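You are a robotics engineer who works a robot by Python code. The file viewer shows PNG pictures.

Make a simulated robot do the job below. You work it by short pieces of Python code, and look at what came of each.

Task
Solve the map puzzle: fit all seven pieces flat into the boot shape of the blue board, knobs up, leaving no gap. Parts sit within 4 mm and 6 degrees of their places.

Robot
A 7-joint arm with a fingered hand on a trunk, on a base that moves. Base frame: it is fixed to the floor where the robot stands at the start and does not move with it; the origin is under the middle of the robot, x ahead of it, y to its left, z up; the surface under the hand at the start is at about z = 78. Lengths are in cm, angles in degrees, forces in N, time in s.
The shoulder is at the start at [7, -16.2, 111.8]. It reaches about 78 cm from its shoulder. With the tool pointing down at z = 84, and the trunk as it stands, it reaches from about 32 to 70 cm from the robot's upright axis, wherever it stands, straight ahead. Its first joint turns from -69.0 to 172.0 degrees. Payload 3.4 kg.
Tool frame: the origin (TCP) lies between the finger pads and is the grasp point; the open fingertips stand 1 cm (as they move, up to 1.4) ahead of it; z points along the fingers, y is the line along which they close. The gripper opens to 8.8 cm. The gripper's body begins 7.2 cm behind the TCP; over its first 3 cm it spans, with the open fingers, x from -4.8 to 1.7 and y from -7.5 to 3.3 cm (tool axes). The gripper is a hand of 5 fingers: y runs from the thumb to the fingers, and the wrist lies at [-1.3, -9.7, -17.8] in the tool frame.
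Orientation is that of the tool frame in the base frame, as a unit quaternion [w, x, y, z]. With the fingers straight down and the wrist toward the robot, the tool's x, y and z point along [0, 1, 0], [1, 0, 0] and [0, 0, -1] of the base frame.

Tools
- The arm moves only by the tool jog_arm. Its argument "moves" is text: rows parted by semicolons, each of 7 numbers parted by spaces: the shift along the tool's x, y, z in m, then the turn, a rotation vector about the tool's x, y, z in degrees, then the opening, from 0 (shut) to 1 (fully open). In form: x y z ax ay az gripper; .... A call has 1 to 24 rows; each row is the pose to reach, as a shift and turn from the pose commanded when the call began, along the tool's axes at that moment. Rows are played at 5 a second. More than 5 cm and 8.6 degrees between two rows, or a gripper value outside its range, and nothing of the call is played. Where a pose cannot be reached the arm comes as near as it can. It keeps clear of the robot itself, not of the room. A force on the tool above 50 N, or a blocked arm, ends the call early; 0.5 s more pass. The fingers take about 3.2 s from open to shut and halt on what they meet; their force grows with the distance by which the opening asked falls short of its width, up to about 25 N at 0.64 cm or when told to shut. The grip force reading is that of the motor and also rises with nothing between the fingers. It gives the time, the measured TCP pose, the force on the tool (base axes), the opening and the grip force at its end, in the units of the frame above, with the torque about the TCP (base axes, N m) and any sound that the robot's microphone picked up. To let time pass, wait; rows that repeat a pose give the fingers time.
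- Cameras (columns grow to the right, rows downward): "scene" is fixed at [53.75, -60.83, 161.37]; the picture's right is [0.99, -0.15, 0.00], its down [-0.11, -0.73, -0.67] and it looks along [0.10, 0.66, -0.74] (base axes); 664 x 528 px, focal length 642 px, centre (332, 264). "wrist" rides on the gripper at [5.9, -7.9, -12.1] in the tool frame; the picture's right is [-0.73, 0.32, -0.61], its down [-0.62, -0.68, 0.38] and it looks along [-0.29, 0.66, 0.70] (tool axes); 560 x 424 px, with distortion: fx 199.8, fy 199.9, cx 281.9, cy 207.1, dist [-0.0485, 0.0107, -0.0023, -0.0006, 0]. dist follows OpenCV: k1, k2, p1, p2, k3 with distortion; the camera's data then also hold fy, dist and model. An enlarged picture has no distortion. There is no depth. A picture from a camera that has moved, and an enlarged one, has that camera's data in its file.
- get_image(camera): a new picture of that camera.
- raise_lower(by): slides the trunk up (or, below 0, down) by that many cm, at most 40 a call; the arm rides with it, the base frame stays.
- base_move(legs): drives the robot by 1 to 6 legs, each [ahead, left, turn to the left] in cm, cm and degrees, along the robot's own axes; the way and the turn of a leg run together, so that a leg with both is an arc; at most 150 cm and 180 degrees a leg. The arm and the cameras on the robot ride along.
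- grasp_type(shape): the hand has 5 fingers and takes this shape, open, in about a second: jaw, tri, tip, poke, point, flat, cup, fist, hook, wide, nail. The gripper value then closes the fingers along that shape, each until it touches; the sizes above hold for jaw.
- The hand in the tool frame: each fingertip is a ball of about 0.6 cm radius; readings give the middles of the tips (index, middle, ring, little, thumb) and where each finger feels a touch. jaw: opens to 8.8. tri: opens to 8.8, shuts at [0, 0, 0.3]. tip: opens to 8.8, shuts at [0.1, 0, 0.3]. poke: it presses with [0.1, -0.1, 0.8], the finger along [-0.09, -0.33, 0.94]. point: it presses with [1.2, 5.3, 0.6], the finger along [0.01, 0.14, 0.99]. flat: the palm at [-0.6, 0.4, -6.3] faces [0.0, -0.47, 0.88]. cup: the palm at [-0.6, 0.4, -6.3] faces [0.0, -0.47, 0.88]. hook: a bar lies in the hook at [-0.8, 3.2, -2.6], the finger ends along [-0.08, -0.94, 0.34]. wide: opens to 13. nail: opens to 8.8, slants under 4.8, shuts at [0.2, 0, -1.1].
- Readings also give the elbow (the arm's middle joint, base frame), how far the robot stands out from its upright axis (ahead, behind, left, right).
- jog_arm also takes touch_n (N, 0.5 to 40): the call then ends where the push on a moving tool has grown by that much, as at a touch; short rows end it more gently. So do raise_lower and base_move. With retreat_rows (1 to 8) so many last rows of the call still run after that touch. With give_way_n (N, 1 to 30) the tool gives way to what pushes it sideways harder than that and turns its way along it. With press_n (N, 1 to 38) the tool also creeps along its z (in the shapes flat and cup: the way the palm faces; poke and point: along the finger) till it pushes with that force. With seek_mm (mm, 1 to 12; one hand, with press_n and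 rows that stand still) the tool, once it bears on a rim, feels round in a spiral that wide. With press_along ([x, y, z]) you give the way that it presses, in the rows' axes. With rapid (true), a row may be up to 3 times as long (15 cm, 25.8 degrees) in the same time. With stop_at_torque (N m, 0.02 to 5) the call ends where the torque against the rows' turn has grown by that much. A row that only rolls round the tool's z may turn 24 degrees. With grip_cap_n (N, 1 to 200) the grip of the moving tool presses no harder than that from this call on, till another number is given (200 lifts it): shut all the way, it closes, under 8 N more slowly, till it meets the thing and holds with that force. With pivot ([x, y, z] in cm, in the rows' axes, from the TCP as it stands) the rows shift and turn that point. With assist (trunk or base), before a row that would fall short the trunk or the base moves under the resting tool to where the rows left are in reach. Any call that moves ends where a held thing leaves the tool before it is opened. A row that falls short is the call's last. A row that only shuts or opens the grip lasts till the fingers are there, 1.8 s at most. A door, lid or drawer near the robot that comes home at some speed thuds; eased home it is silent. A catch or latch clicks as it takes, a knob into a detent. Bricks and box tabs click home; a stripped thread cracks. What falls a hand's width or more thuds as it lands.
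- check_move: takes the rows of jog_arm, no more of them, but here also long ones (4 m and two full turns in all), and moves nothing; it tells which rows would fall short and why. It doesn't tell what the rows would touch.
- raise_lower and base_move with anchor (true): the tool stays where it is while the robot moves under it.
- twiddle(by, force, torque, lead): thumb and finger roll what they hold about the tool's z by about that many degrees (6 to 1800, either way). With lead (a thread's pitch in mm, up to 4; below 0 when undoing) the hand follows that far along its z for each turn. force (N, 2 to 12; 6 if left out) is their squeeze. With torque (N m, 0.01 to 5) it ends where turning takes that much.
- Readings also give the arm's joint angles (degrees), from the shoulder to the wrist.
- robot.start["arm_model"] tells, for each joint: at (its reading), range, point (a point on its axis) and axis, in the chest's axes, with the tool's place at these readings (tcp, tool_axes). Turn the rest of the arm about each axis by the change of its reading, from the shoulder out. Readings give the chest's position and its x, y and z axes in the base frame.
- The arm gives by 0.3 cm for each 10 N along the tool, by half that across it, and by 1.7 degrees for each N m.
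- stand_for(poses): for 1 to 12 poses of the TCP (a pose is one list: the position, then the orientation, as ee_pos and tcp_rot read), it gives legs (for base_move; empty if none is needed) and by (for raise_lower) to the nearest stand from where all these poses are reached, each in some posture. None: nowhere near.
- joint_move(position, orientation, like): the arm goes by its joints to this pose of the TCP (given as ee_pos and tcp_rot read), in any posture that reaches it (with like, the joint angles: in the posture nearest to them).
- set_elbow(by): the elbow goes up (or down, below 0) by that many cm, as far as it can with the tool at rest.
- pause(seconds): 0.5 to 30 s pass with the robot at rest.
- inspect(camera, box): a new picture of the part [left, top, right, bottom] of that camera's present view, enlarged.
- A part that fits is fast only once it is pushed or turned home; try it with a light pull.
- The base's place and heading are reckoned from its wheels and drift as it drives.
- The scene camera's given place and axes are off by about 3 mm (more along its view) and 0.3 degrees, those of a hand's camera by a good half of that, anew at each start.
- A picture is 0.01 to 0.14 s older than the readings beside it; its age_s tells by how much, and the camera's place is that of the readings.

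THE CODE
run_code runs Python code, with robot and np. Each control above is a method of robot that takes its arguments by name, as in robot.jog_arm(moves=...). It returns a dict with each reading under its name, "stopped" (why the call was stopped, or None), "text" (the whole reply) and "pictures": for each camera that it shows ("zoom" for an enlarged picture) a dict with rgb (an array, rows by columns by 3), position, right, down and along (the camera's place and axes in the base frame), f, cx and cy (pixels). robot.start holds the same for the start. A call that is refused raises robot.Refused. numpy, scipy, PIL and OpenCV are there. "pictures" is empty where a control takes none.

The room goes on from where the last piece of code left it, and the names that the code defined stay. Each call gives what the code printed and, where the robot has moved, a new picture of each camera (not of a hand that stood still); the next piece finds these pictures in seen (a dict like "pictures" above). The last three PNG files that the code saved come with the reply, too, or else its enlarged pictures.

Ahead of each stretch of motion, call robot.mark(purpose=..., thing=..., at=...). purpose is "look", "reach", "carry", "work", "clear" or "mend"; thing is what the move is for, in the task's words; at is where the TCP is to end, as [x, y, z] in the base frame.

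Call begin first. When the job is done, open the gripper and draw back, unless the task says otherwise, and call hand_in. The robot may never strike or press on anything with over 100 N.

Request:
begin()

```text
The code runs in /workdir/runs/start0.
time: 0.0
ee_pos: [45.52, 2.03, 108.93]
tcp_rot: [-0.001, 0.706, 0.708, 0.001]
contact_force: [0.3, 0.0, -0.3]
moment: [0.0, 0.0, -0.01]
gripper_width: 8.75
grip_force: 0.1
shape: jaw
fingertips: [[0.55, 4.91, 0.15], [-0.92, 5.03, 0.31], [-2.28, 5.01, 0.08], [-3.61, 4.76, -1.64], [-0.04, -4.99, 0.03]]
joint angles: [145.9, 13.9, -123.7, 112.4, 98.0, -57.0, 90.6]
elbow: [25.48, -21.39, 136.46]
trunk travel left (down, up): [-60.5, 33.5]
robot x, y, heading: [0.04, -0.37, 0.1]
stands out: [52.0, 26.1, 26.1, 27.9]
chest position: [0.03, -0.04, 111.87]
chest axes: [[1.0, 0.0, -0.0006], [0.0, 1.0, 0.0009], [0.0006, -0.0009, 1.0]]
at 0 s; pictures: scene, wrist
```

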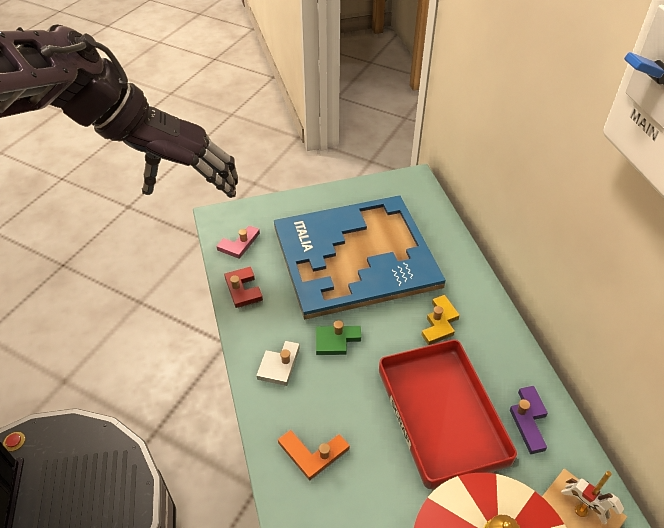

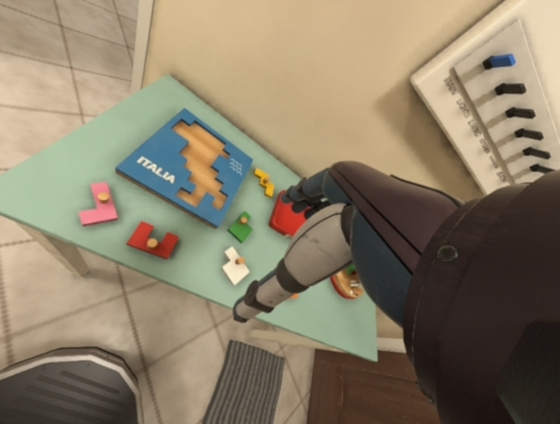

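```python
import numpy as np, cv2
from PIL import Image
print(robot.start.keys())
for k,v in robot.start.items():
    if k not in('pictures','text'): print(k,v)
for c,p in robot.start['pictures'].items():
    print(c,{k:(v if k!='rgb' else v.shape) for k,v in p.items()})
r=robot.inspect(camera='scene',box=[265,180,455,330])
zb=r['pictures']['zoom']
print({k:(v if k!='rgb' else v.shape) for k,v in zb.items()})
print(r['text'])
```

```text
dict_keys(['stopped', 'text', 'time', 'ee_pos', 'tcp_rot', 'contact_force', 'moment', 'gripper_width', 'grip_force', 'shape', 'fingertips', 'joint angles', 'elbow', 'trunk travel left (down, up)', 'robot x, y, heading', 'stands out', 'chest position', 'chest axes', 'pictures', 'arm_model'])
stopped None
time 0.0
ee_pos [45.52, 2.03, 108.93]
tcp_rot [-0.001, 0.706, 0.708, 0.001]
contact_force [0.3, 0.0, -0.3]
moment [0.0, 0.0, -0.01]
gripper_width 8.75
grip_force 0.1
shape jaw
fingertips [[0.55, 4.91, 0.15], [-0.92, 5.03, 0.31], [-2.28, 5.01, 0.08], [-3.61, 4.76, -1.64], [-0.04, -4.99, 0.03]]
joint angles [145.9, 13.9, -123.7, 112.4, 98.0, -57.0, 90.6]
elbow [25.48, -21.39, 136.46]
trunk travel left (down, up) [-60.5, 33.5]
robot x, y, heading [0.04, -0.37, 0.1]
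stands out [52.0, 26.1, 26.1, 27.9]
chest position [0.03, -0.04, 111.87]
chest axes [[1.0, 0.0, -0.0006], [0.0, 1.0, 0.0009], [0.0006, -0.0009, 1.0]]
arm_model {'at': [145.93, 13.88, -123.65, 112.36, 97.98, -57.0, 90.6], 'range': [[-66.0, 170.0], [-23.0, 147.0], [-147.0, 147.0], [2.0, 144.0], [-164.0, 164.0], [-81.0, 81.0], [-172.0, 172.0]], 'point': [[6.93, -9.41, 0.01], [6.93, -16.06, 0.02], [11.97, -18.28, 7.48], [25.35, -21.14, 24.47], [30.08, -13.9, 22.75], [35.79, 0.98, 14.93], [39.1, 0.98, 10.54]], 'axis': [[0.0, -1.0, 0.0009], [0.8287, -0.0005, -0.5597], [0.5434, -0.2391, 0.8047], [-0.6155, 0.5385, 0.5756], [0.3213, 0.8382, -0.4407], [0.7982, 0.0108, 0.6023], [0.6024, -0.0007, -0.7982]], 'slides': [False, False, False, False, False, False, False], 'tcp': [45.49, 2.23, -2.85], 'tool_axes': [[0.0002, 1.0, -0.0008], [1.0, -0.0002, 0.0007], [0.0007, -0.0008, -1.0]]}
scene {'position': array([ 53.75, -60.83, 161.37]), 'right': array([ 0.9886, -0.1505,  0.    ]), 'down': array([-0.1118, -0.7341, -0.6697]), 'along': array([ 0.1008,  0.6621, -0.7426]), 'f': 641.7, 'cx': 332.0, 'cy': 264.0, 'age_s': 0.036, 'rgb': (528, 664, 3)}
wrist {'position': array([ 37.86,   7.93, 120.96]), 'right': array([ 0.3228, -0.7262,  0.607 ]), 'down': array([-0.682 , -0.6231, -0.3829]), 'along': array([ 0.6563, -0.2903, -0.6965]), 'f': 199.8, 'cx': 281.9, 'cy': 207.1, 'fy': 199.9, 'dist': array([-0.0485,  0.0107, -0.0023, -0.0006,  0.    ]), 'model': 'radial', 'age_s': 0.038, 'rgb': (424, 560, 3)}
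{'position': array([ 53.75, -60.83, 161.37]), 'right': array([ 0.9886, -0.1505,  0.    ]), 'down': array([-0.1118, -0.7341, -0.6697]), 'along': array([ 0.1008,  0.6621, -0.7426]), 'f': 2242.6, 'cx': 234.1, 'cy': 295.5, 'age_s': 0.036, 'rgb': (528, 664, 3)}
3.49 times; it has an f, cx and cy of its own
at 0 s; pictures: 002_zoom.png
```

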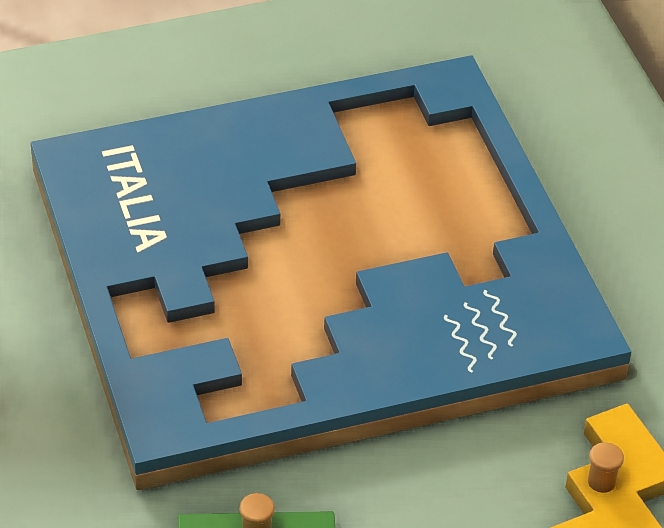

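```python
def zoom(cam,cx,cy,w):
    h=w*(528/664 if cam=='scene' else 424/560)
    r=robot.inspect(camera=cam,box=[int(round(cx-w/2)),int(round(cy-h/2)),int(round(cx+w/2)),int(round(cy+h/2))])
    return r['pictures']['zoom']
def proj(p,X):
    X=np.asarray(X,float); d=X-np.asarray(p['position'])
    x=d@p['right'];y=d@p['down'];z=d@p['along']
    x=x/z;y=y/z
    if 'dist' in p and p['dist'] is not None:
        k1,k2,p1,p2,k3=p['dist']; r2=x*x+y*y
        g=1+k1*r2+k2*r2*r2+k3*r2**3
        x,y=x*g+2*p1*x*y+p2*(r2+2*x*x), y*g+p1*(r2+2*y*y)+2*p2*x*y
    return np.stack([p['f']*x+p['cx'],p.get('fy',p['f'])*y+p['cy']],-1)
def ray(p,uv):
    uv=np.asarray(uv,float)
    x=(uv[...,0]-p['cx'])/p['f'];y=(uv[...,1]-p['cy'])/p.get('fy',p['f'])
    if 'dist' in p and p['dist'] is not None:
        k1,k2,p1,p2,k3=p['dist']; x0,y0=x.copy(),y.copy()
        for i in range(30):
            r2=x*x+y*y; g=1+k1*r2+k2*r2*r2+k3*r2**3
            x,y=(x0-2*p1*x*y-p2*(r2+2*x*x))/g,(y0-p1*(r2+2*y*y)-2*p2*x*y)/g
    return x[...,None]*p['right']+y[...,None]*p['down']+p['along']
def bp(p,uv,z):
    d=ray(p,uv); t=(z-p['position'][2])/d[...,2]
    return p['position']+t[...,None]*d
def ortho(p,x0,x1,y0,y1,z,s=20):
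    xs=x0+(np.arange(int((x1-x0)*s))+.5)/s; ys=y1-(np.arange(int((y1-y0)*s))+.5)/s
    X,Y=np.meshgrid(xs,ys); uv=proj(p,np.stack([X,Y,np.full_like(X,z)],-1)).astype(np.float32)-0.5
    return cv2.remap(p['rgb'],uv[...,0],uv[...,1],cv2.INTER_CUBIC)
def save(n,im): Image.fromarray(np.ascontiguousarray(im)).save(n)
cent={'pink':(238,241),'red':(243,287),'green':(338,337),'white':(278,362),'yellow':(441,318),'orange':(314,453),'purple':(529,418)}
Z0={k:zoom('scene',*v,110) for k,v in cent.items()}
ks=list(Z0)
save('a.png',np.vstack([np.hstack([Z0[k]['rgb'] for k in ks[:2]]),np.hstack([Z0[k]['rgb'] for k in ks[2:4]])]))
save('b.png',np.vstack([np.hstack([Z0[k]['rgb'] for k in ks[4:6]]),np.hstack([Z0[ks[6]]['rgb'],zb['rgb']])]))
S0=robot.start['pictures']['scene'];W0=robot.start['pictures']['wrist']
save('c.png',np.hstack([ortho(S0,35,90,-30,40,79,12),ortho(W0,35,90,-30,40,79,12)]))
```

```text
at 0 s; pictures: a.png, b.png, c.png
```

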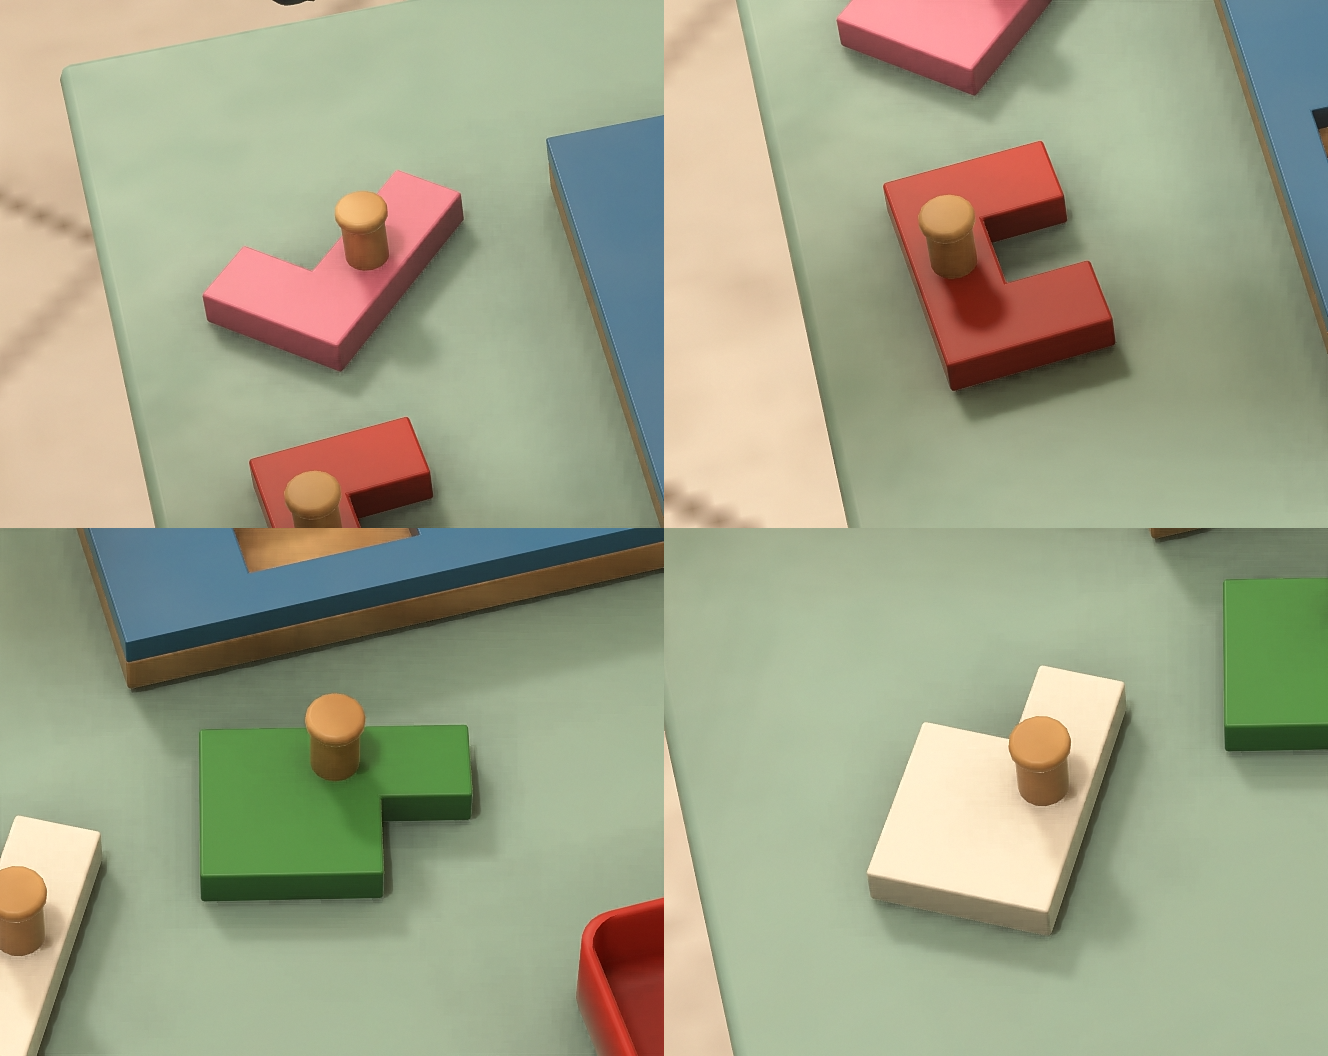

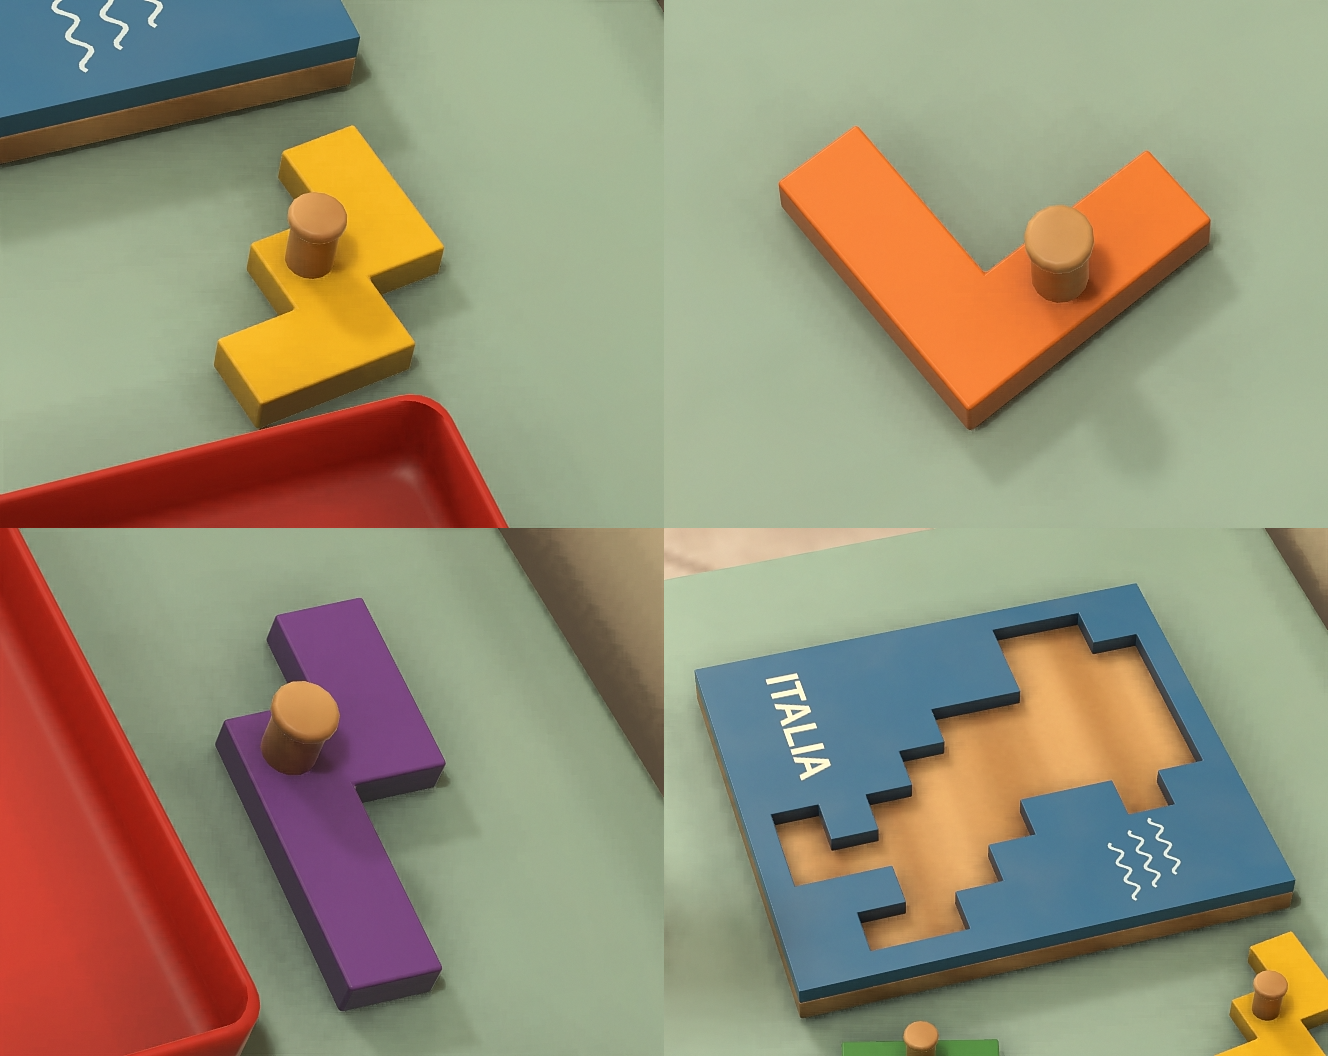

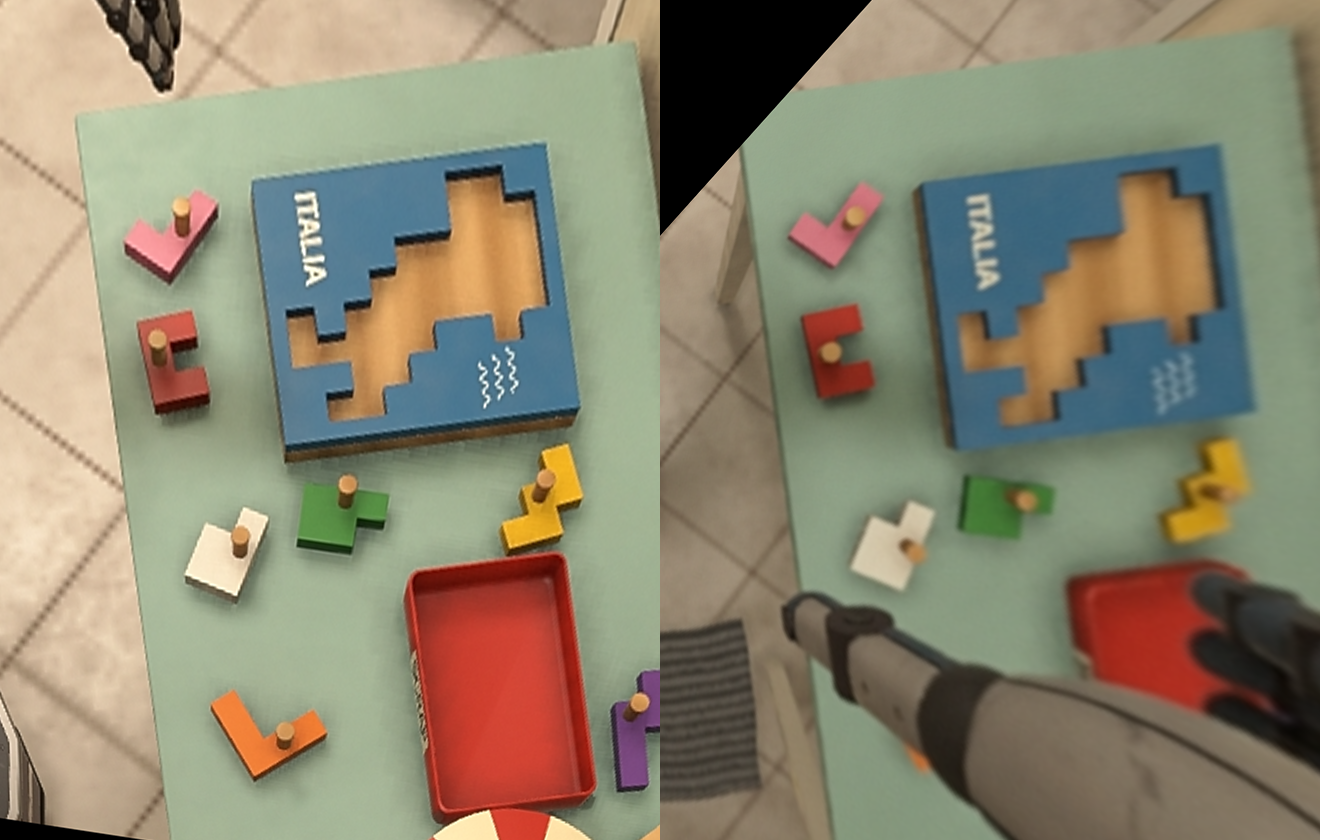

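```python
cav_px=[(208,422),(305,401),(291,363),(339,353),(324,316),(370,307),(356,272),(448,253),(465,286),(510,277),(493,242),(537,233),(472,106),(429,114),(414,85),(330,102),(356,163),(267,181),(280,214),(235,224),(248,258),(202,267),(214,302),(167,312),(154,277),(107,286),(132,358),(228,338),(242,375),(194,385)]
cav_uv=[(1,0),(3,0),(3,1),(4,1),(4,2),(5,2),(5,3),(7,3),(7,2),(8,2),(8,3),(9,3),(9,7),(8,7),(8,8),(6,8),(6,6),(4,6),(4,5),(3,5),(3,4),(2,4),(2,3),(1,3),(1,4),(0,4),(0,2),(2,2),(2,1),(1,1)]
cells={(u,v) for u in range(9) for v in range(8) if cv2.pointPolygonTest(np.array(cav_uv,np.float32),(u+.5,v+.5),False)>0}
print(len(cells))
# cells relative to knob cell, as seen from above
shape={'pink':[(0,1),(0,0),(0,-1),(-1,-1)],
'red':[(0,0),(0,1),(0,-1),(1,1),(1,-1)],
'green':[(0,0),(1,0),(-1,0),(0,-1),(-1,-1)],
'white':[(0,0),(0,1),(0,-1),(-1,0),(-1,-1)],
'yellow':[(0,0),(1,0),(1,1),(0,-1),(-1,-1)],
'orange':[(0,0),(1,0),(-1,0),(-1,1),(-1,2)],
'purple':[(0,0),(0,-1),(0,-2),(1,0),(1,1)]}
def rot90(c,k):
    for i in range(k%4): c=[(-y,x) for x,y in c]
    return c
sols=[]
def solve(free,left,cur):
    if not left: sols.append(dict(cur));return
    t=min(free)
    for n in left:
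        for k in range(4):
            c=rot90(shape[n],k); m=min(c); o=(t[0]-m[0],t[1]-m[1])
            s={(x+o[0],y+o[1]) for x,y in c}
            if s<=free: solve(free-s,left-{n},cur+[(n,(k,o))])
solve(cells,set(shape),[])
for s in sols:
    print(s); g=[['.']*9 for _ in range(8)]
    for n,(k,o) in s.items():
        ch={'pink':'k'}.get(n,n[0])
        for x,y in rot90(shape[n],k): g[y+o[1]][x+o[0]]=ch.upper() if (x,y)==(0,0) else ch
    print('\n'.join(' '.join(r) for r in g[::-1]))
ZB=[zoom('scene',x,y,110) for x,y in [(320,240),(395,228),(330,285),(400,272)]]
WB=[zoom('wrist',186,167,165)]
W0z={k:zoom('wrist',*v,94) for k,v in {'pink':(98,204),'red':(153,240),'green':(242,226),'white':(235,265),'yellow':(264,182)}.items()}
save('a.png',np.vstack([np.hstack([WB[0]['rgb'],W0z['pink']['rgb'],W0z['red']['rgb']]),np.hstack([W0z[k]['rgb'] for k in ['green','white','yellow']])]))
save('b.png',np.vstack([np.hstack([z['rgb'] for z in ZB[:2]]),np.hstack([z['rgb'] for z in ZB[2:]])]))
save('c.png',ortho(S0,20,110,-45,45,78,11))
```

```text
34
{'red': (1, (1, 2)), 'yellow': (0, (2, 1)), 'green': (3, (4, 3)), 'purple': (1, (5, 4)), 'pink': (1, (6, 3)), 'orange': (2, (7, 5)), 'white': (3, (7, 6))}
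. . . . . . w w .
. . . . . . w W w
. . . . p p o O o
. . . g g P p p o
r . r g G k K k o
r R r y g . . k .
. . Y y . . . . .
. y y . . . . . .
at 0 s; pictures: a.png, b.png, c.png
```

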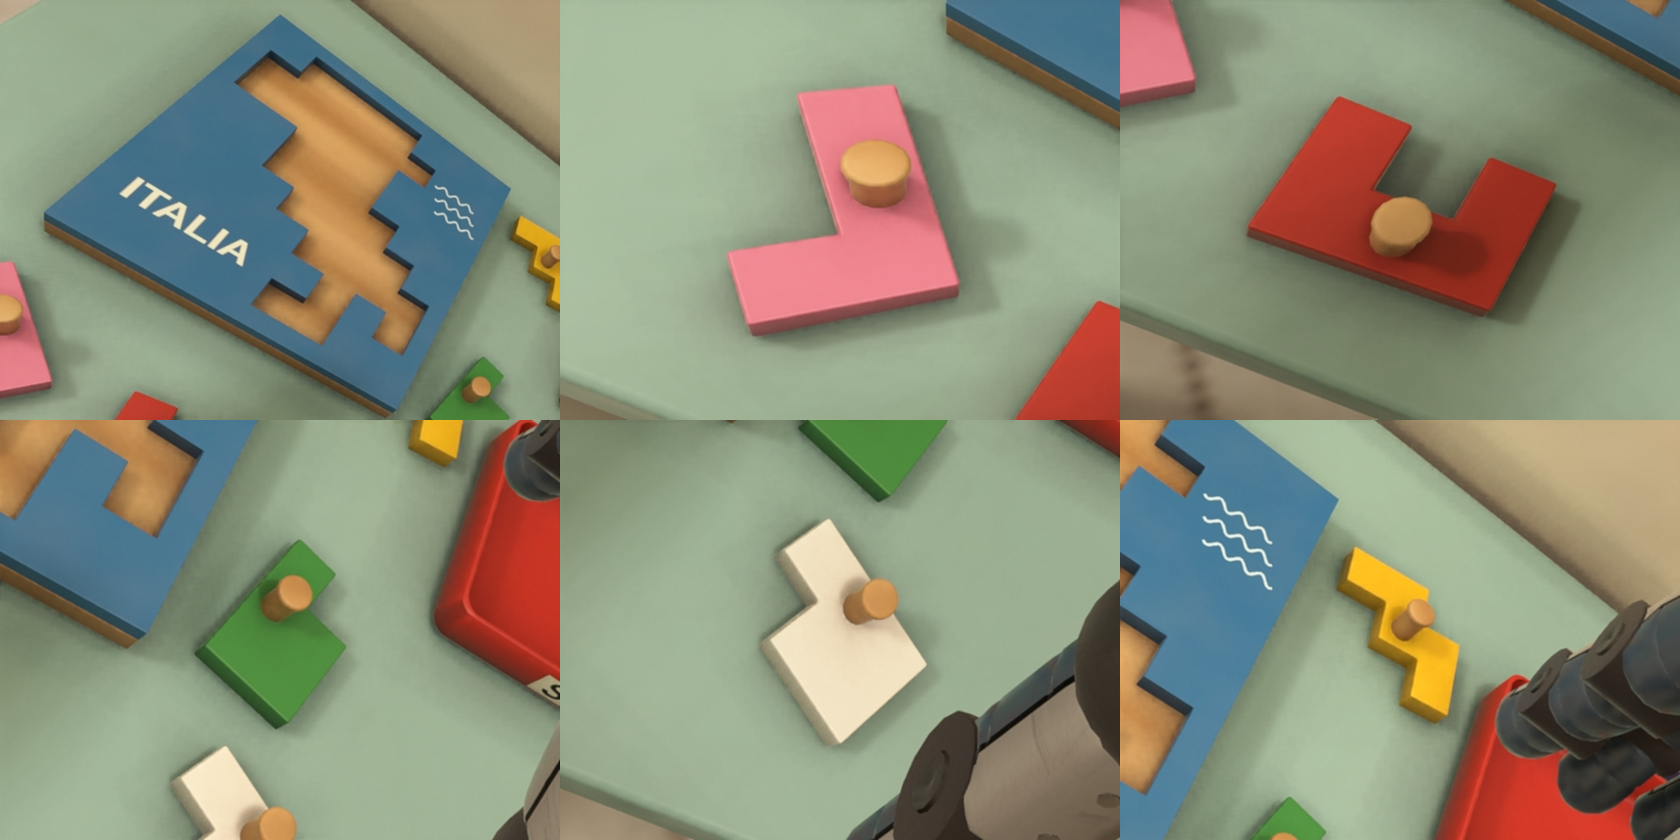

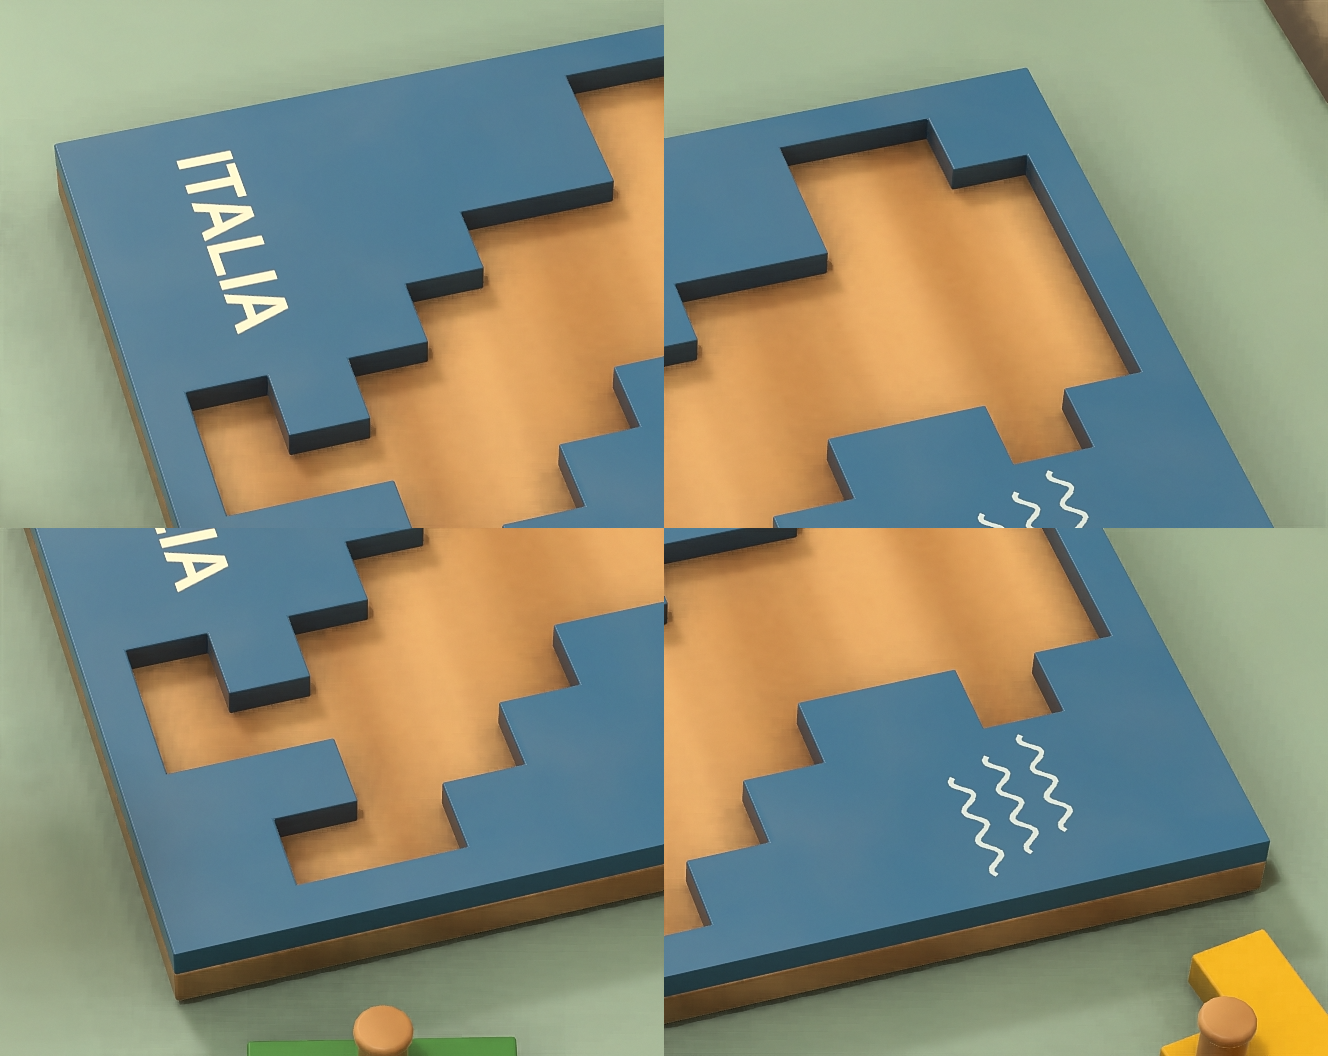

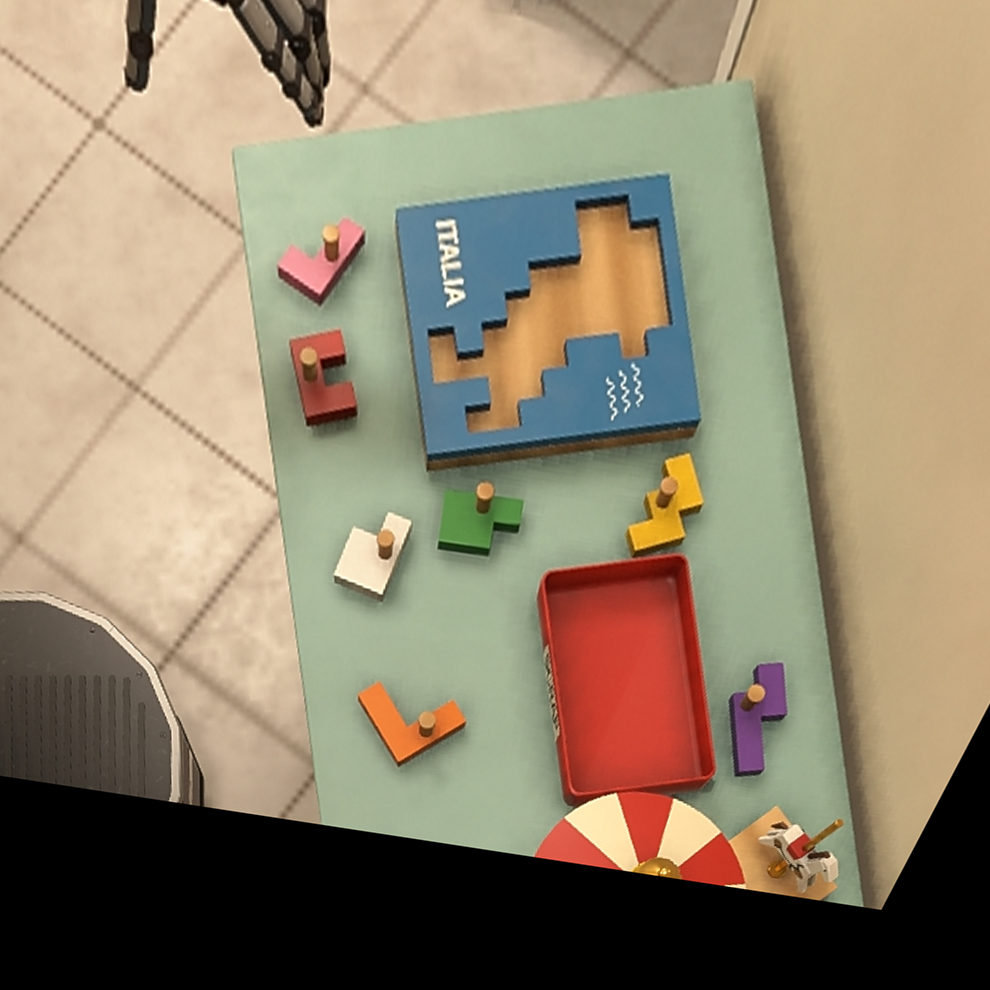

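```python
from scipy.optimize import least_squares
from scipy.spatial.transform import Rotation as Rot
from scipy.ndimage import map_coordinates, gaussian_filter
def outline(cs):
    cs=set(cs);E={}
    for x,y in cs:
        if (x,y-1) not in cs:E[(x,y)]=(x+1,y)
        if (x+1,y) not in cs:E[(x+1,y)]=(x+1,y+1)
        if (x,y+1) not in cs:E[(x+1,y+1)]=(x,y+1)
        if (x-1,y) not in cs:E[(x,y+1)]=(x,y)
    p=min(E);L=[p]
    while E[L[-1]]!=p:L.append(E[L[-1]])
    L=np.array(L,float);a=L-np.roll(L,1,0);b=np.roll(L,-1,0)-L
    k=np.any(a!=b,1);n=(a+b)[k]
    return L[k],np.stack([n[:,1],-n[:,0]],1)   # vertices (ccw), outward diag
OL={n:outline(c) for n,c in shape.items()}
for n in OL: OL[n]=(OL[n][0]-.5,OL[n][1])
OL['board']=outline(cells)
def R2(a): a=np.radians(a);return np.array([[np.cos(a),-np.sin(a)],[np.sin(a),np.cos(a)]])
def poly(n,x,y,a,z,pitch,off):
    V,N=OL[n];P=(V*pitch+N*off)@R2(a).T+[x,y]
    return np.c_[P,np.full(len(P),z)]
def adj(p,d):
    q=dict(p);A=np.stack([p['right'],p['down'],p['along']],1)
    U,_,Vt=np.linalg.svd(A);A=U@Vt
    q['position']=p['position']+A@d[:3];B=A@Rot.from_rotvec(np.radians(d[3:6])).as_matrix()
    q['right'],q['down'],q['along']=B.T;return q
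# manual corners (top faces)
sc={'pink':[(203,294),(245,246),(313,272),(398,170),(462,193),(338,344)],
'red':[(219,184),(379,141),(402,194),(319,218),(341,283),(426,261),(449,317),(285,364)],
'green':[(200,202),(468,197),(472,266),(381,268),(383,345),(200,348)],
'white':[(259,195),(353,211),(377,138),(462,154),(386,383),(203,346)],
'yellow':[(282,151),(354,125),(445,246),(371,276),(416,342),(260,404),(218,340),(294,309),(251,243)],
'orange':[(115,183),(193,126),(321,273),(483,150),(547,220),(305,406)],
'purple':[(275,87),(362,70),(446,236),(356,257),(442,440),(348,463),(224,192)]}
wc={'pink':[(238,94),(335,85),(399,285),(190,324),(168,253),(279,235)],
'red':[(219,96),(292,125),(255,190),(333,219),(370,157),(436,184),(370,308),(128,230)],
'green':[(300,120),(336,154),(346,227),(285,302),(201,229)],
'white':[(269,98),(367,244),(279,324),(206,222),(258,181),(220,131)],
'yellow':[(234,127),(310,172),(340,226),(328,294),(289,271),(298,241),(258,215),(266,180),(226,155)]}
wb={(1,0):(403,354),(3,0):(428,306),(9,3):(434,173),(9,7):(316,58),(8,8):(270,50),(6,8):(235,82),(6,6):(298,129),(0,4):(251,302),(0,2):(324,344),(2,2):(357,294),(4,6):(263,165)}
wb={k:v for k,v in wb.items() if k!=(9,3)}
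def tri(obs):
    A=np.zeros((3,3));b=np.zeros(3)
    for p,uv in obs:
        d=ray(p,np.array(uv,float));d/=np.linalg.norm(d);M=np.eye(3)-np.outer(d,d);A+=M;b+=M@p['position']
    X=np.linalg.solve(A,b)
    e=[np.linalg.norm(np.cross(X-p['position'],ray(p,np.array(uv,float))/np.linalg.norm(ray(p,np.array(uv,float))))) for p,uv in obs]
    return X,np.array(e)
np.set_printoptions(precision=2,suppress=True,linewidth=150)
for k,v in wb.items(): print(k,*tri([(zb,cav_px[cav_uv.index(k)]),(WB[0],v)]))
kt_s={'pink':(361,208),'red':(283,214),'green':(335,188),'white':(376,212),'yellow':(317,214),'orange':(395,235),'purple':(305,180)}
kt_w={'pink':(316,162),'red':(282,219),'green':(295,173),'white':(319,178),'yellow':(301,193)}
for k in kt_w: print(k,*tri([(Z0[k],kt_s[k]),(W0z[k],kt_w[k])]))
print(tri([(Z0['pink'],(338,344)),(W0z['pink'],(399,285))]),tri([(Z0['red'],(285,364)),(W0z['red'],(370,308))]),tri([(Z0['white'],(386,383)),(W0z['white'],(367,244))]))
P=bp(zb,np.array(cav_px)+.5,79.8)[:,:2]
idx=[[tuple(v) for v in OL['board'][0].astype(int)].index(u) for u in cav_uv]
r=least_squares(lambda q:(poly('board',q[0],q[1],q[2],0,q[3],q[4])[idx,:2]-P).ravel(),[60,5,7,2.3,0]);print(r.x,np.std(r.fun))
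init={'board':r.x[:3]}
a0={'pink':-35,'red':7,'green':-8,'white':-25,'yellow':15,'orange':35,'purple':0}
for n in shape:
    P=bp(Z0[n],np.array(sc[n])+.5,79)[:,:2];k=bp(Z0[n],np.array(kt_s[n]),81.3)
    def f(q):
        Q=poly(n,q[0],q[1],q[2],0,q[3],q[4])[:,:2];D=P[:,None]-Q[None];j=np.linalg.norm(D,axis=2).argmin(1)
        return (P-Q[j]).ravel()
    r=least_squares(f,[k[0],k[1],a0[n],2.35,0]);print(n,r.x,np.std(r.fun),k);init[n]=r.x[:3]
```

```text
(1, 0) [62.68  4.32 80.03] [0.34 0.34]
(3, 0) [67.35  4.98 79.92] [0.33 0.33]
(9, 7) [79.4  23.39 80.03] [0.2 0.2]
(8, 8) [76.72 25.5  80.04] [0.25 0.25]
(6, 8) [72.06 24.83 80.1 ] [0.27 0.27]
(6, 6) [72.53 20.03 80.09] [0.21 0.21]
(0, 4) [59.02 13.6  80.01] [0.38 0.38]
(0, 2) [59.66  8.72 80.06] [0.35 0.35]
(2, 2) [64.33  9.29 80.02] [0.3 0.3]
(4, 6) [67.84 19.43 80.18] [0.3 0.3]
pink [50.48 21.24 80.82] [0.31 0.31]
red [48.56 10.47 80.71] [0.33 0.33]
green [64.03 -1.44 80.79] [0.29 0.29]
white [55.31 -5.58 80.72] [0.31 0.31]
yellow [80.16 -0.96 80.81] [0.27 0.27]
(array([49.38, 17.69, 78.82]), array([0.28, 0.28])) (array([48.21,  6.74, 78.74]), array([0.33, 0.33])) (array([55.06, -9.35, 78.76]), array([0.3, 0.3]))
[59.99  3.82  7.33  2.41 -0.01] 0.033052126888953974
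pink [ 50.27  20.77 -35.17   2.41  -0.1 ] 0.01911877579844179 [50.26 20.5  81.3 ]
red [48.32  9.98 12.08  2.4  -0.08] 0.03184484293166202 [48.31  9.75 81.3 ]
green [63.79 -1.83 -7.45  2.42 -0.09] 0.015650041782202206 [63.72 -2.03 81.3 ]
white [ 55.06  -5.98 -22.13   2.41  -0.07] 0.030891166368582405 [55.03 -6.14 81.3 ]
yellow [79.93 -1.36 15.93  2.39 -0.05] 0.0304817929706739 [79.78 -1.57 81.3 ]
orange [ 58.68 -21.9   31.07   2.4   -0.08] 0.022520134216651725 [ 58.65 -22.01  81.3 ]
purple [ 87.51 -19.58   4.13   2.39  -0.04] 0.022640301623321417 [ 87.35 -19.67  81.3 ]
at 0 s; pictures: none, as the robot has not moved
```

```python
AM=robot.start['arm_model'];at=np.array(AM['at']);JP=np.array(AM['point']);JA=np.array(AM['axis']);JA/=np.linalg.norm(JA,axis=1)[:,None];JR=np.array(AM['range'])
T0p=np.array(AM['tcp']);T0R=np.array(AM['tool_axes']).T
def rod(a,t):
    K=np.array([[0,-a[2],a[1]],[a[2],0,-a[0]],[-a[1],a[0],0]]);return np.eye(3)+np.sin(t)*K+(1-np.cos(t))*K@K
def fk(q):
    R=np.eye(3);t=np.zeros(3);pts=[];axs=[]
    for i in range(7):
        pts.append(R@JP[i]+t);axs.append(R@JA[i])
        Ri=rod(JA[i],np.radians(q[i]-at[i]));t=t+R@(JP[i]-Ri@JP[i]);R=R@Ri
    return R@T0p+t,R@T0R,np.array(pts),np.array(axs)
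RD=np.array([[0,1,0],[1,0,0],[0,0,-1.]])
def Ry(yaw): return Rot.from_euler('z',yaw,degrees=True).as_matrix()@RD
mid=JR.mean(1);half=(JR[:,1]-JR[:,0])/2
def ik(p,R,q0,it=60):
    q=np.array(q0,float)
    for k in range(it):
        P,Rr,pts,axs=fk(q);e=np.r_[(p-P)/30,Rot.from_matrix(R@Rr.T).as_rotvec()]
        J=np.vstack([np.cross(axs,P-pts).T/30,axs.T]);Ji=J.T@np.linalg.inv(J@J.T+1e-4*np.eye(6))
        u=(q-mid)/half;g=-u**7*0.3*(k<it-8)
        dq=Ji@e+(np.eye(7)-Ji@J)@g;dq*=min(1,.3/np.abs(dq).max())
        q=np.clip(q+np.degrees(dq),JR[:,0],JR[:,1])
    return q,np.linalg.norm(e)
sol=sols[0];bx,by,ba=init['board']
tgt={n:np.r_[R2(ba)@((np.array(o)+.5)*2.4)+[bx,by],ba+90*k] for n,(k,o) in sol.items()}
def wrap(a): return (a+180)%360-180
for n in shape: print(n,init[n],tgt[n],wrap(tgt[n][2]-init[n][2]))
def yrange(p,chest):
    out=[]
    q0,e=ik(p-chest,Ry(20),at)
    if e>.01: return None
    for s in(-1,1):
        q=q0;y=20
        while abs(y)<220:
            q2,e=ik(p-chest,Ry(y+s*10),q,25)
            if e>.005 or (half-np.abs(q2-mid)).min()<2:break
            q=q2;y+=s*10
        out.append(y)
    return out
import time;t=time.time()
for ch in [(0,0,112),(14,0,112),(14,0,122),(14,0,132),(14,10,122)]:
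    print(ch)
    for n in shape: print('  ',n,yrange(np.r_[init[n][:2],80.3],np.array(ch)),yrange(np.r_[tgt[n][:2],81.3],np.array(ch)),round(wrap(tgt[n][2]-init[n][2])))
print(time.time()-t)
print('lever',tri([(S0,(627,58)),(W0,(486,64))]))
print('panel corner',tri([(S0,(603,133)),(W0,(411,75))]))
```

```text
pink [ 50.27  20.77 -35.17] [74.39 14.14 97.33] 132.49678129498784
red [48.32  9.98 12.08] [62.79 10.23 97.33] 85.24535426340043
green [63.79 -1.83 -7.45] [ 69.63  13.53 277.33] -75.21942732981495
white [ 55.06  -5.98 -22.13] [ 75.85  21.59 277.33] -60.547116488376616
yellow [79.93 -1.36 15.93] [65.48  8.15  7.33] -8.608330541870089
orange [ 58.68 -21.9   31.07] [ 76.16  19.21 187.33] 156.25924253632593
purple [ 87.51 -19.58   4.13] [71.7  16.21 97.33] 93.19167495809273
(0, 0, 112)
   pink [-10, 100] None 132
   red [-40, 130] [-20, 60] 85
   green [-60, 70] None -75
   white [-70, 110] None -61
   yellow None [-20, 50] -9
   orange [-80, 80] None 156
   purple None None 93
(14, 0, 112)
   pink [10, 160] [-20, 70] 132
   red [0, 180] [-40, 130] 85
   green [-70, 130] [-30, 100] -75
   white [0, 170] None -61
   yellow [-40, 60] [-40, 120] -9
   orange [-20, 130] None 156
   purple None [-20, 80] 93
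(14, 0, 122)
   pink [20, 150] [10, 40] 132
   red [20, 180] [-30, 120] 85
   green [-50, 130] [-20, 80] -75
   white [0, 170] None -61
   yellow [-10, 30] [-40, 110] -9
   orange [-30, 140] None 156
   purple None [0, 60] 93
(14, 0, 132)
   pink [0, 120] None 132
   red [-30, 170] [-30, 90] 85
   green [-60, 100] None -75
   white [-60, 160] None -61
   yellow None [-30, 80] -9
   orange [-40, 120] None 156
   purple None None 93
(14, 10, 122)
   pink [20, 170] [-40, 70] 132
   red [20, 220] [-50, 130] 85
   green [-70, 130] [-50, 100] -75
   white [-10, 170] [0, 40] -61
   yellow None [-60, 120] -9
   orange [-60, 110] [-10, 40] 156
   purple None [-50, 80] 93
5.5971057415008545
lever (array([ 88.71, -12.07, 129.63]), array([0.58, 0.58]))
panel corner (array([ 92.46,  -6.98, 118.97]), array([0.94, 0.94]))
at 0 s; pictures: none, as the robot has not moved
```

```python
Sh=JP[1].copy();Wr=JP[5].copy();Wtool=T0R.T@(Wr-T0p)
q4s=np.linspace(12,144,200);W4=np.array([JP[3]+rod(JA[3],np.radians(q-at[3]))@(Wr-JP[3])-Sh for q in q4s]);D4=np.linalg.norm(W4,axis=1)
print(Wtool,D4[[0,10,20,40,-1]])
def rv(a,t): return Rot.from_rotvec(np.asarray(t)[...,None]*a).as_matrix()
def ang(a,u,v):
    u=u-(u@a)[...,None]*a;v=v-(v@a)[...,None]*a;return np.arctan2(np.cross(u,v)@a,(u*v).sum(-1))
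def dav(R,a1,a2,a3,s):
    t0=ang(a2,a3,a1);v=R@a3;t2=t0+s*np.arccos(np.clip(v@a1,-1,1));R2_=rv(a2,t2)
    t1=ang(a1,R2_@a3,v);t3=-ang(a3,np.swapaxes(R2_,-1,-2)@a1,np.swapaxes(R,-1,-2)@a1)
    return np.degrees(np.stack([t1,t2,t3],-1))
sS=-np.sign(ang(JA[1],JA[2],JA[0]));sW=-np.sign(ang(JA[5],JA[6],JA[4]))
psi=np.radians(np.arange(0,360,6.))
def ika(p,R):
    w=p+R@Wtool-Sh;d=np.linalg.norm(w)
    if d>D4.max() or d<D4.min(): return None
    q4=np.interp(-d,-D4,q4s);R4=rod(JA[3],np.radians(q4-at[3]));w0=JP[3]+R4@(Wr-JP[3])-Sh
    n=w/d;w0/=np.linalg.norm(w0);c=np.cross(w0,n);Rm=rod(c/np.linalg.norm(c),np.arccos(w0@n))
    Rs=rv(n,psi)@Rm;Rw=np.swapaxes(Rs@R4,1,2)@R@T0R.T
    return wrap(np.c_[dav(Rs,*JA[:3],sS),np.full(len(psi),q4-at[3]),dav(Rw,*JA[4:],sW)]+at)
def marg(p,yaw,st):
    Rz=Rot.from_euler('z',-st[2],degrees=True).as_matrix()
    Q=ika(Rz@(p-[st[0],st[1],st[3]]),Ry(yaw-st[2]))
    if Q is None: return -50,None
    M=half-np.abs(Q-mid);M[:,3]=np.minimum(M[:,3],Q[:,3]-22);m=M.min(1);return m.max(),Q[m.argmax()]
print(marg(np.array([45.52,2.03,108.93]),0,(0,0,0,111.87)))
yaws=np.arange(-90,131,15.)
def evalst(st,verbose=False):
    res={}
    for n in shape:
        d=wrap(tgt[n][2]-init[n][2]);best=(-99,0)
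        for y in yaws:
            if n=='white' and abs(y-7)>25: continue
            if not -100<y-d<140: continue
            m=min(marg(np.r_[init[n][:2],82],y-d,st)[0],marg(np.r_[tgt[n][:2],83],y,st)[0])
            best=max(best,(m,y))
        res[n]=(round(best[0]),best[1])
    return min(v[0] for v in res.values()),res
t=time.time();out=[]
for x in(12,17,22):
  for y in(-8,0,8):
    for h in(0,20,40):
      for z in(102,112,122):
        out.append((evalst((x,y,h,z)),(x,y,h,z)))
out.sort(key=lambda o:-o[0][0])
for o in out[:20]:print(o[1],o[0][0],{k:(v[0],int(v[1])) for k,v in o[0][1].items()})
print(time.time()-t)
a=zoom('wrist',110,300,220);b=zoom('wrist',320,300,160);c=zoom('scene',520,430,240)
save('a.png',np.hstack([a['rgb'][:415],b['rgb'][:415]]));save('b.png',c['rgb']);Zleg,Zcar,Ztray=a,b,c
```

```text
[ -1.27  -9.69 -17.79] [57.28 57.18 56.88 55.71 23.49]
(np.float64(23.12534526514105), array([ 145.91,   14.2 , -123.87,  112.62,   97.77,  -56.82,   90.58]))
(17, 8, 20, 102) 8 {'pink': (10, 120), 'red': (8, 0), 'green': (19, 30), 'white': (14, 30), 'yellow': (22, 60), 'orange': (13, 60), 'purple': (34, 90)}
(17, -8, 40, 112) 7 {'pink': (9, 120), 'red': (7, 15), 'green': (32, 45), 'white': (7, 30), 'yellow': (31, 75), 'orange': (11, 60), 'purple': (36, 105)}
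(12, -8, 40, 102) 6 {'pink': (6, 105), 'red': (8, 75), 'green': (23, 30), 'white': (12, 30), 'yellow': (33, 60), 'orange': (12, 75), 'purple': (36, 75)}
(17, 8, 20, 112) 6 {'pink': (6, 45), 'red': (8, 0), 'green': (29, 30), 'white': (20, 30), 'yellow': (27, 60), 'orange': (15, 75), 'purple': (38, 75)}
(22, 0, 40, 122) 6 {'pink': (8, 45), 'red': (6, 105), 'green': (34, 60), 'white': (15, 30), 'yellow': (31, 90), 'orange': (16, 60), 'purple': (51, 90)}
(12, -8, 40, 112) 5 {'pink': (5, 105), 'red': (6, 120), 'green': (29, 30), 'white': (18, 30), 'yellow': (38, 60), 'orange': (14, 60), 'purple': (40, 90)}
(12, 0, 40, 112) 5 {'pink': (5, 120), 'red': (5, 0), 'green': (29, 30), 'white': (16, 30), 'yellow': (31, 60), 'orange': (23, 60), 'purple': (36, 75)}
(17, -8, 40, 122) 5 {'pink': (5, 120), 'red': (7, 0), 'green': (37, 45), 'white': (21, 30), 'yellow': (38, 60), 'orange': (9, 60), 'purple': (45, 90)}
(17, 8, 20, 122) 5 {'pink': (5, 45), 'red': (8, 90), 'green': (34, 30), 'white': (32, 30), 'yellow': (34, 45), 'orange': (14, 60), 'purple': (20, 75)}
(22, 8, 20, 112) 5 {'pink': (6, 45), 'red': (5, 30), 'green': (23, 45), 'white': (10, 30), 'yellow': (23, 90), 'orange': (11, 60), 'purple': (42, 90)}
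(22, 8, 20, 122) 5 {'pink': (5, 45), 'red': (7, 75), 'green': (33, 45), 'white': (23, 30), 'yellow': (33, 75), 'orange': (13, 105), 'purple': (44, 75)}
(12, -8, 40, 122) 4 {'pink': (4, 90), 'red': (7, 120), 'green': (34, 30), 'white': (18, 30), 'yellow': (35, 45), 'orange': (14, 60), 'purple': (22, 75)}
(12, 0, 20, 102) 4 {'pink': (4, 90), 'red': (9, 60), 'green': (25, 30), 'white': (21, 30), 'yellow': (33, 45), 'orange': (4, 75), 'purple': (27, 75)}
(12, 0, 20, 112) 4 {'pink': (4, 90), 'red': (7, 120), 'green': (31, 30), 'white': (27, 30), 'yellow': (36, 45), 'orange': (6, 60), 'purple': (18, 75)}
(12, 8, 20, 112) 4 {'pink': (4, 105), 'red': (5, 0), 'green': (27, 30), 'white': (31, 30), 'yellow': (34, 45), 'orange': (16, 60), 'purple': (5, 75)}
(17, 0, 20, 102) 4 {'pink': (8, 120), 'red': (4, 75), 'green': (25, 30), 'white': (10, 30), 'yellow': (27, 60), 'orange': (4, 75), 'purple': (29, 90)}
(17, 0, 20, 112) 4 {'pink': (5, 120), 'red': (10, 0), 'green': (29, 45), 'white': (15, 30), 'yellow': (31, 60), 'orange': (4, 60), 'purple': (39, 90)}
(17, 0, 40, 102) 4 {'pink': (9, 120), 'red': (5, 30), 'green': (13, 30), 'white': (4, 30), 'yellow': (20, 75), 'orange': (6, 60), 'purple': (36, 75)}
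(17, 0, 40, 112) 4 {'pink': (4, 45), 'red': (6, 30), 'green': (25, 45), 'white': (10, 30), 'yellow': (25, 75), 'orange': (12, 60), 'purple': (41, 90)}
(17, 0, 40, 122) 4 {'pink': (4, 45), 'red': (8, 105), 'green': (37, 45), 'white': (22, 30), 'yellow': (35, 75), 'orange': (17, 60), 'purple': (42, 75)}
2.9186480045318604
at 0 s; pictures: a.png, b.png
```

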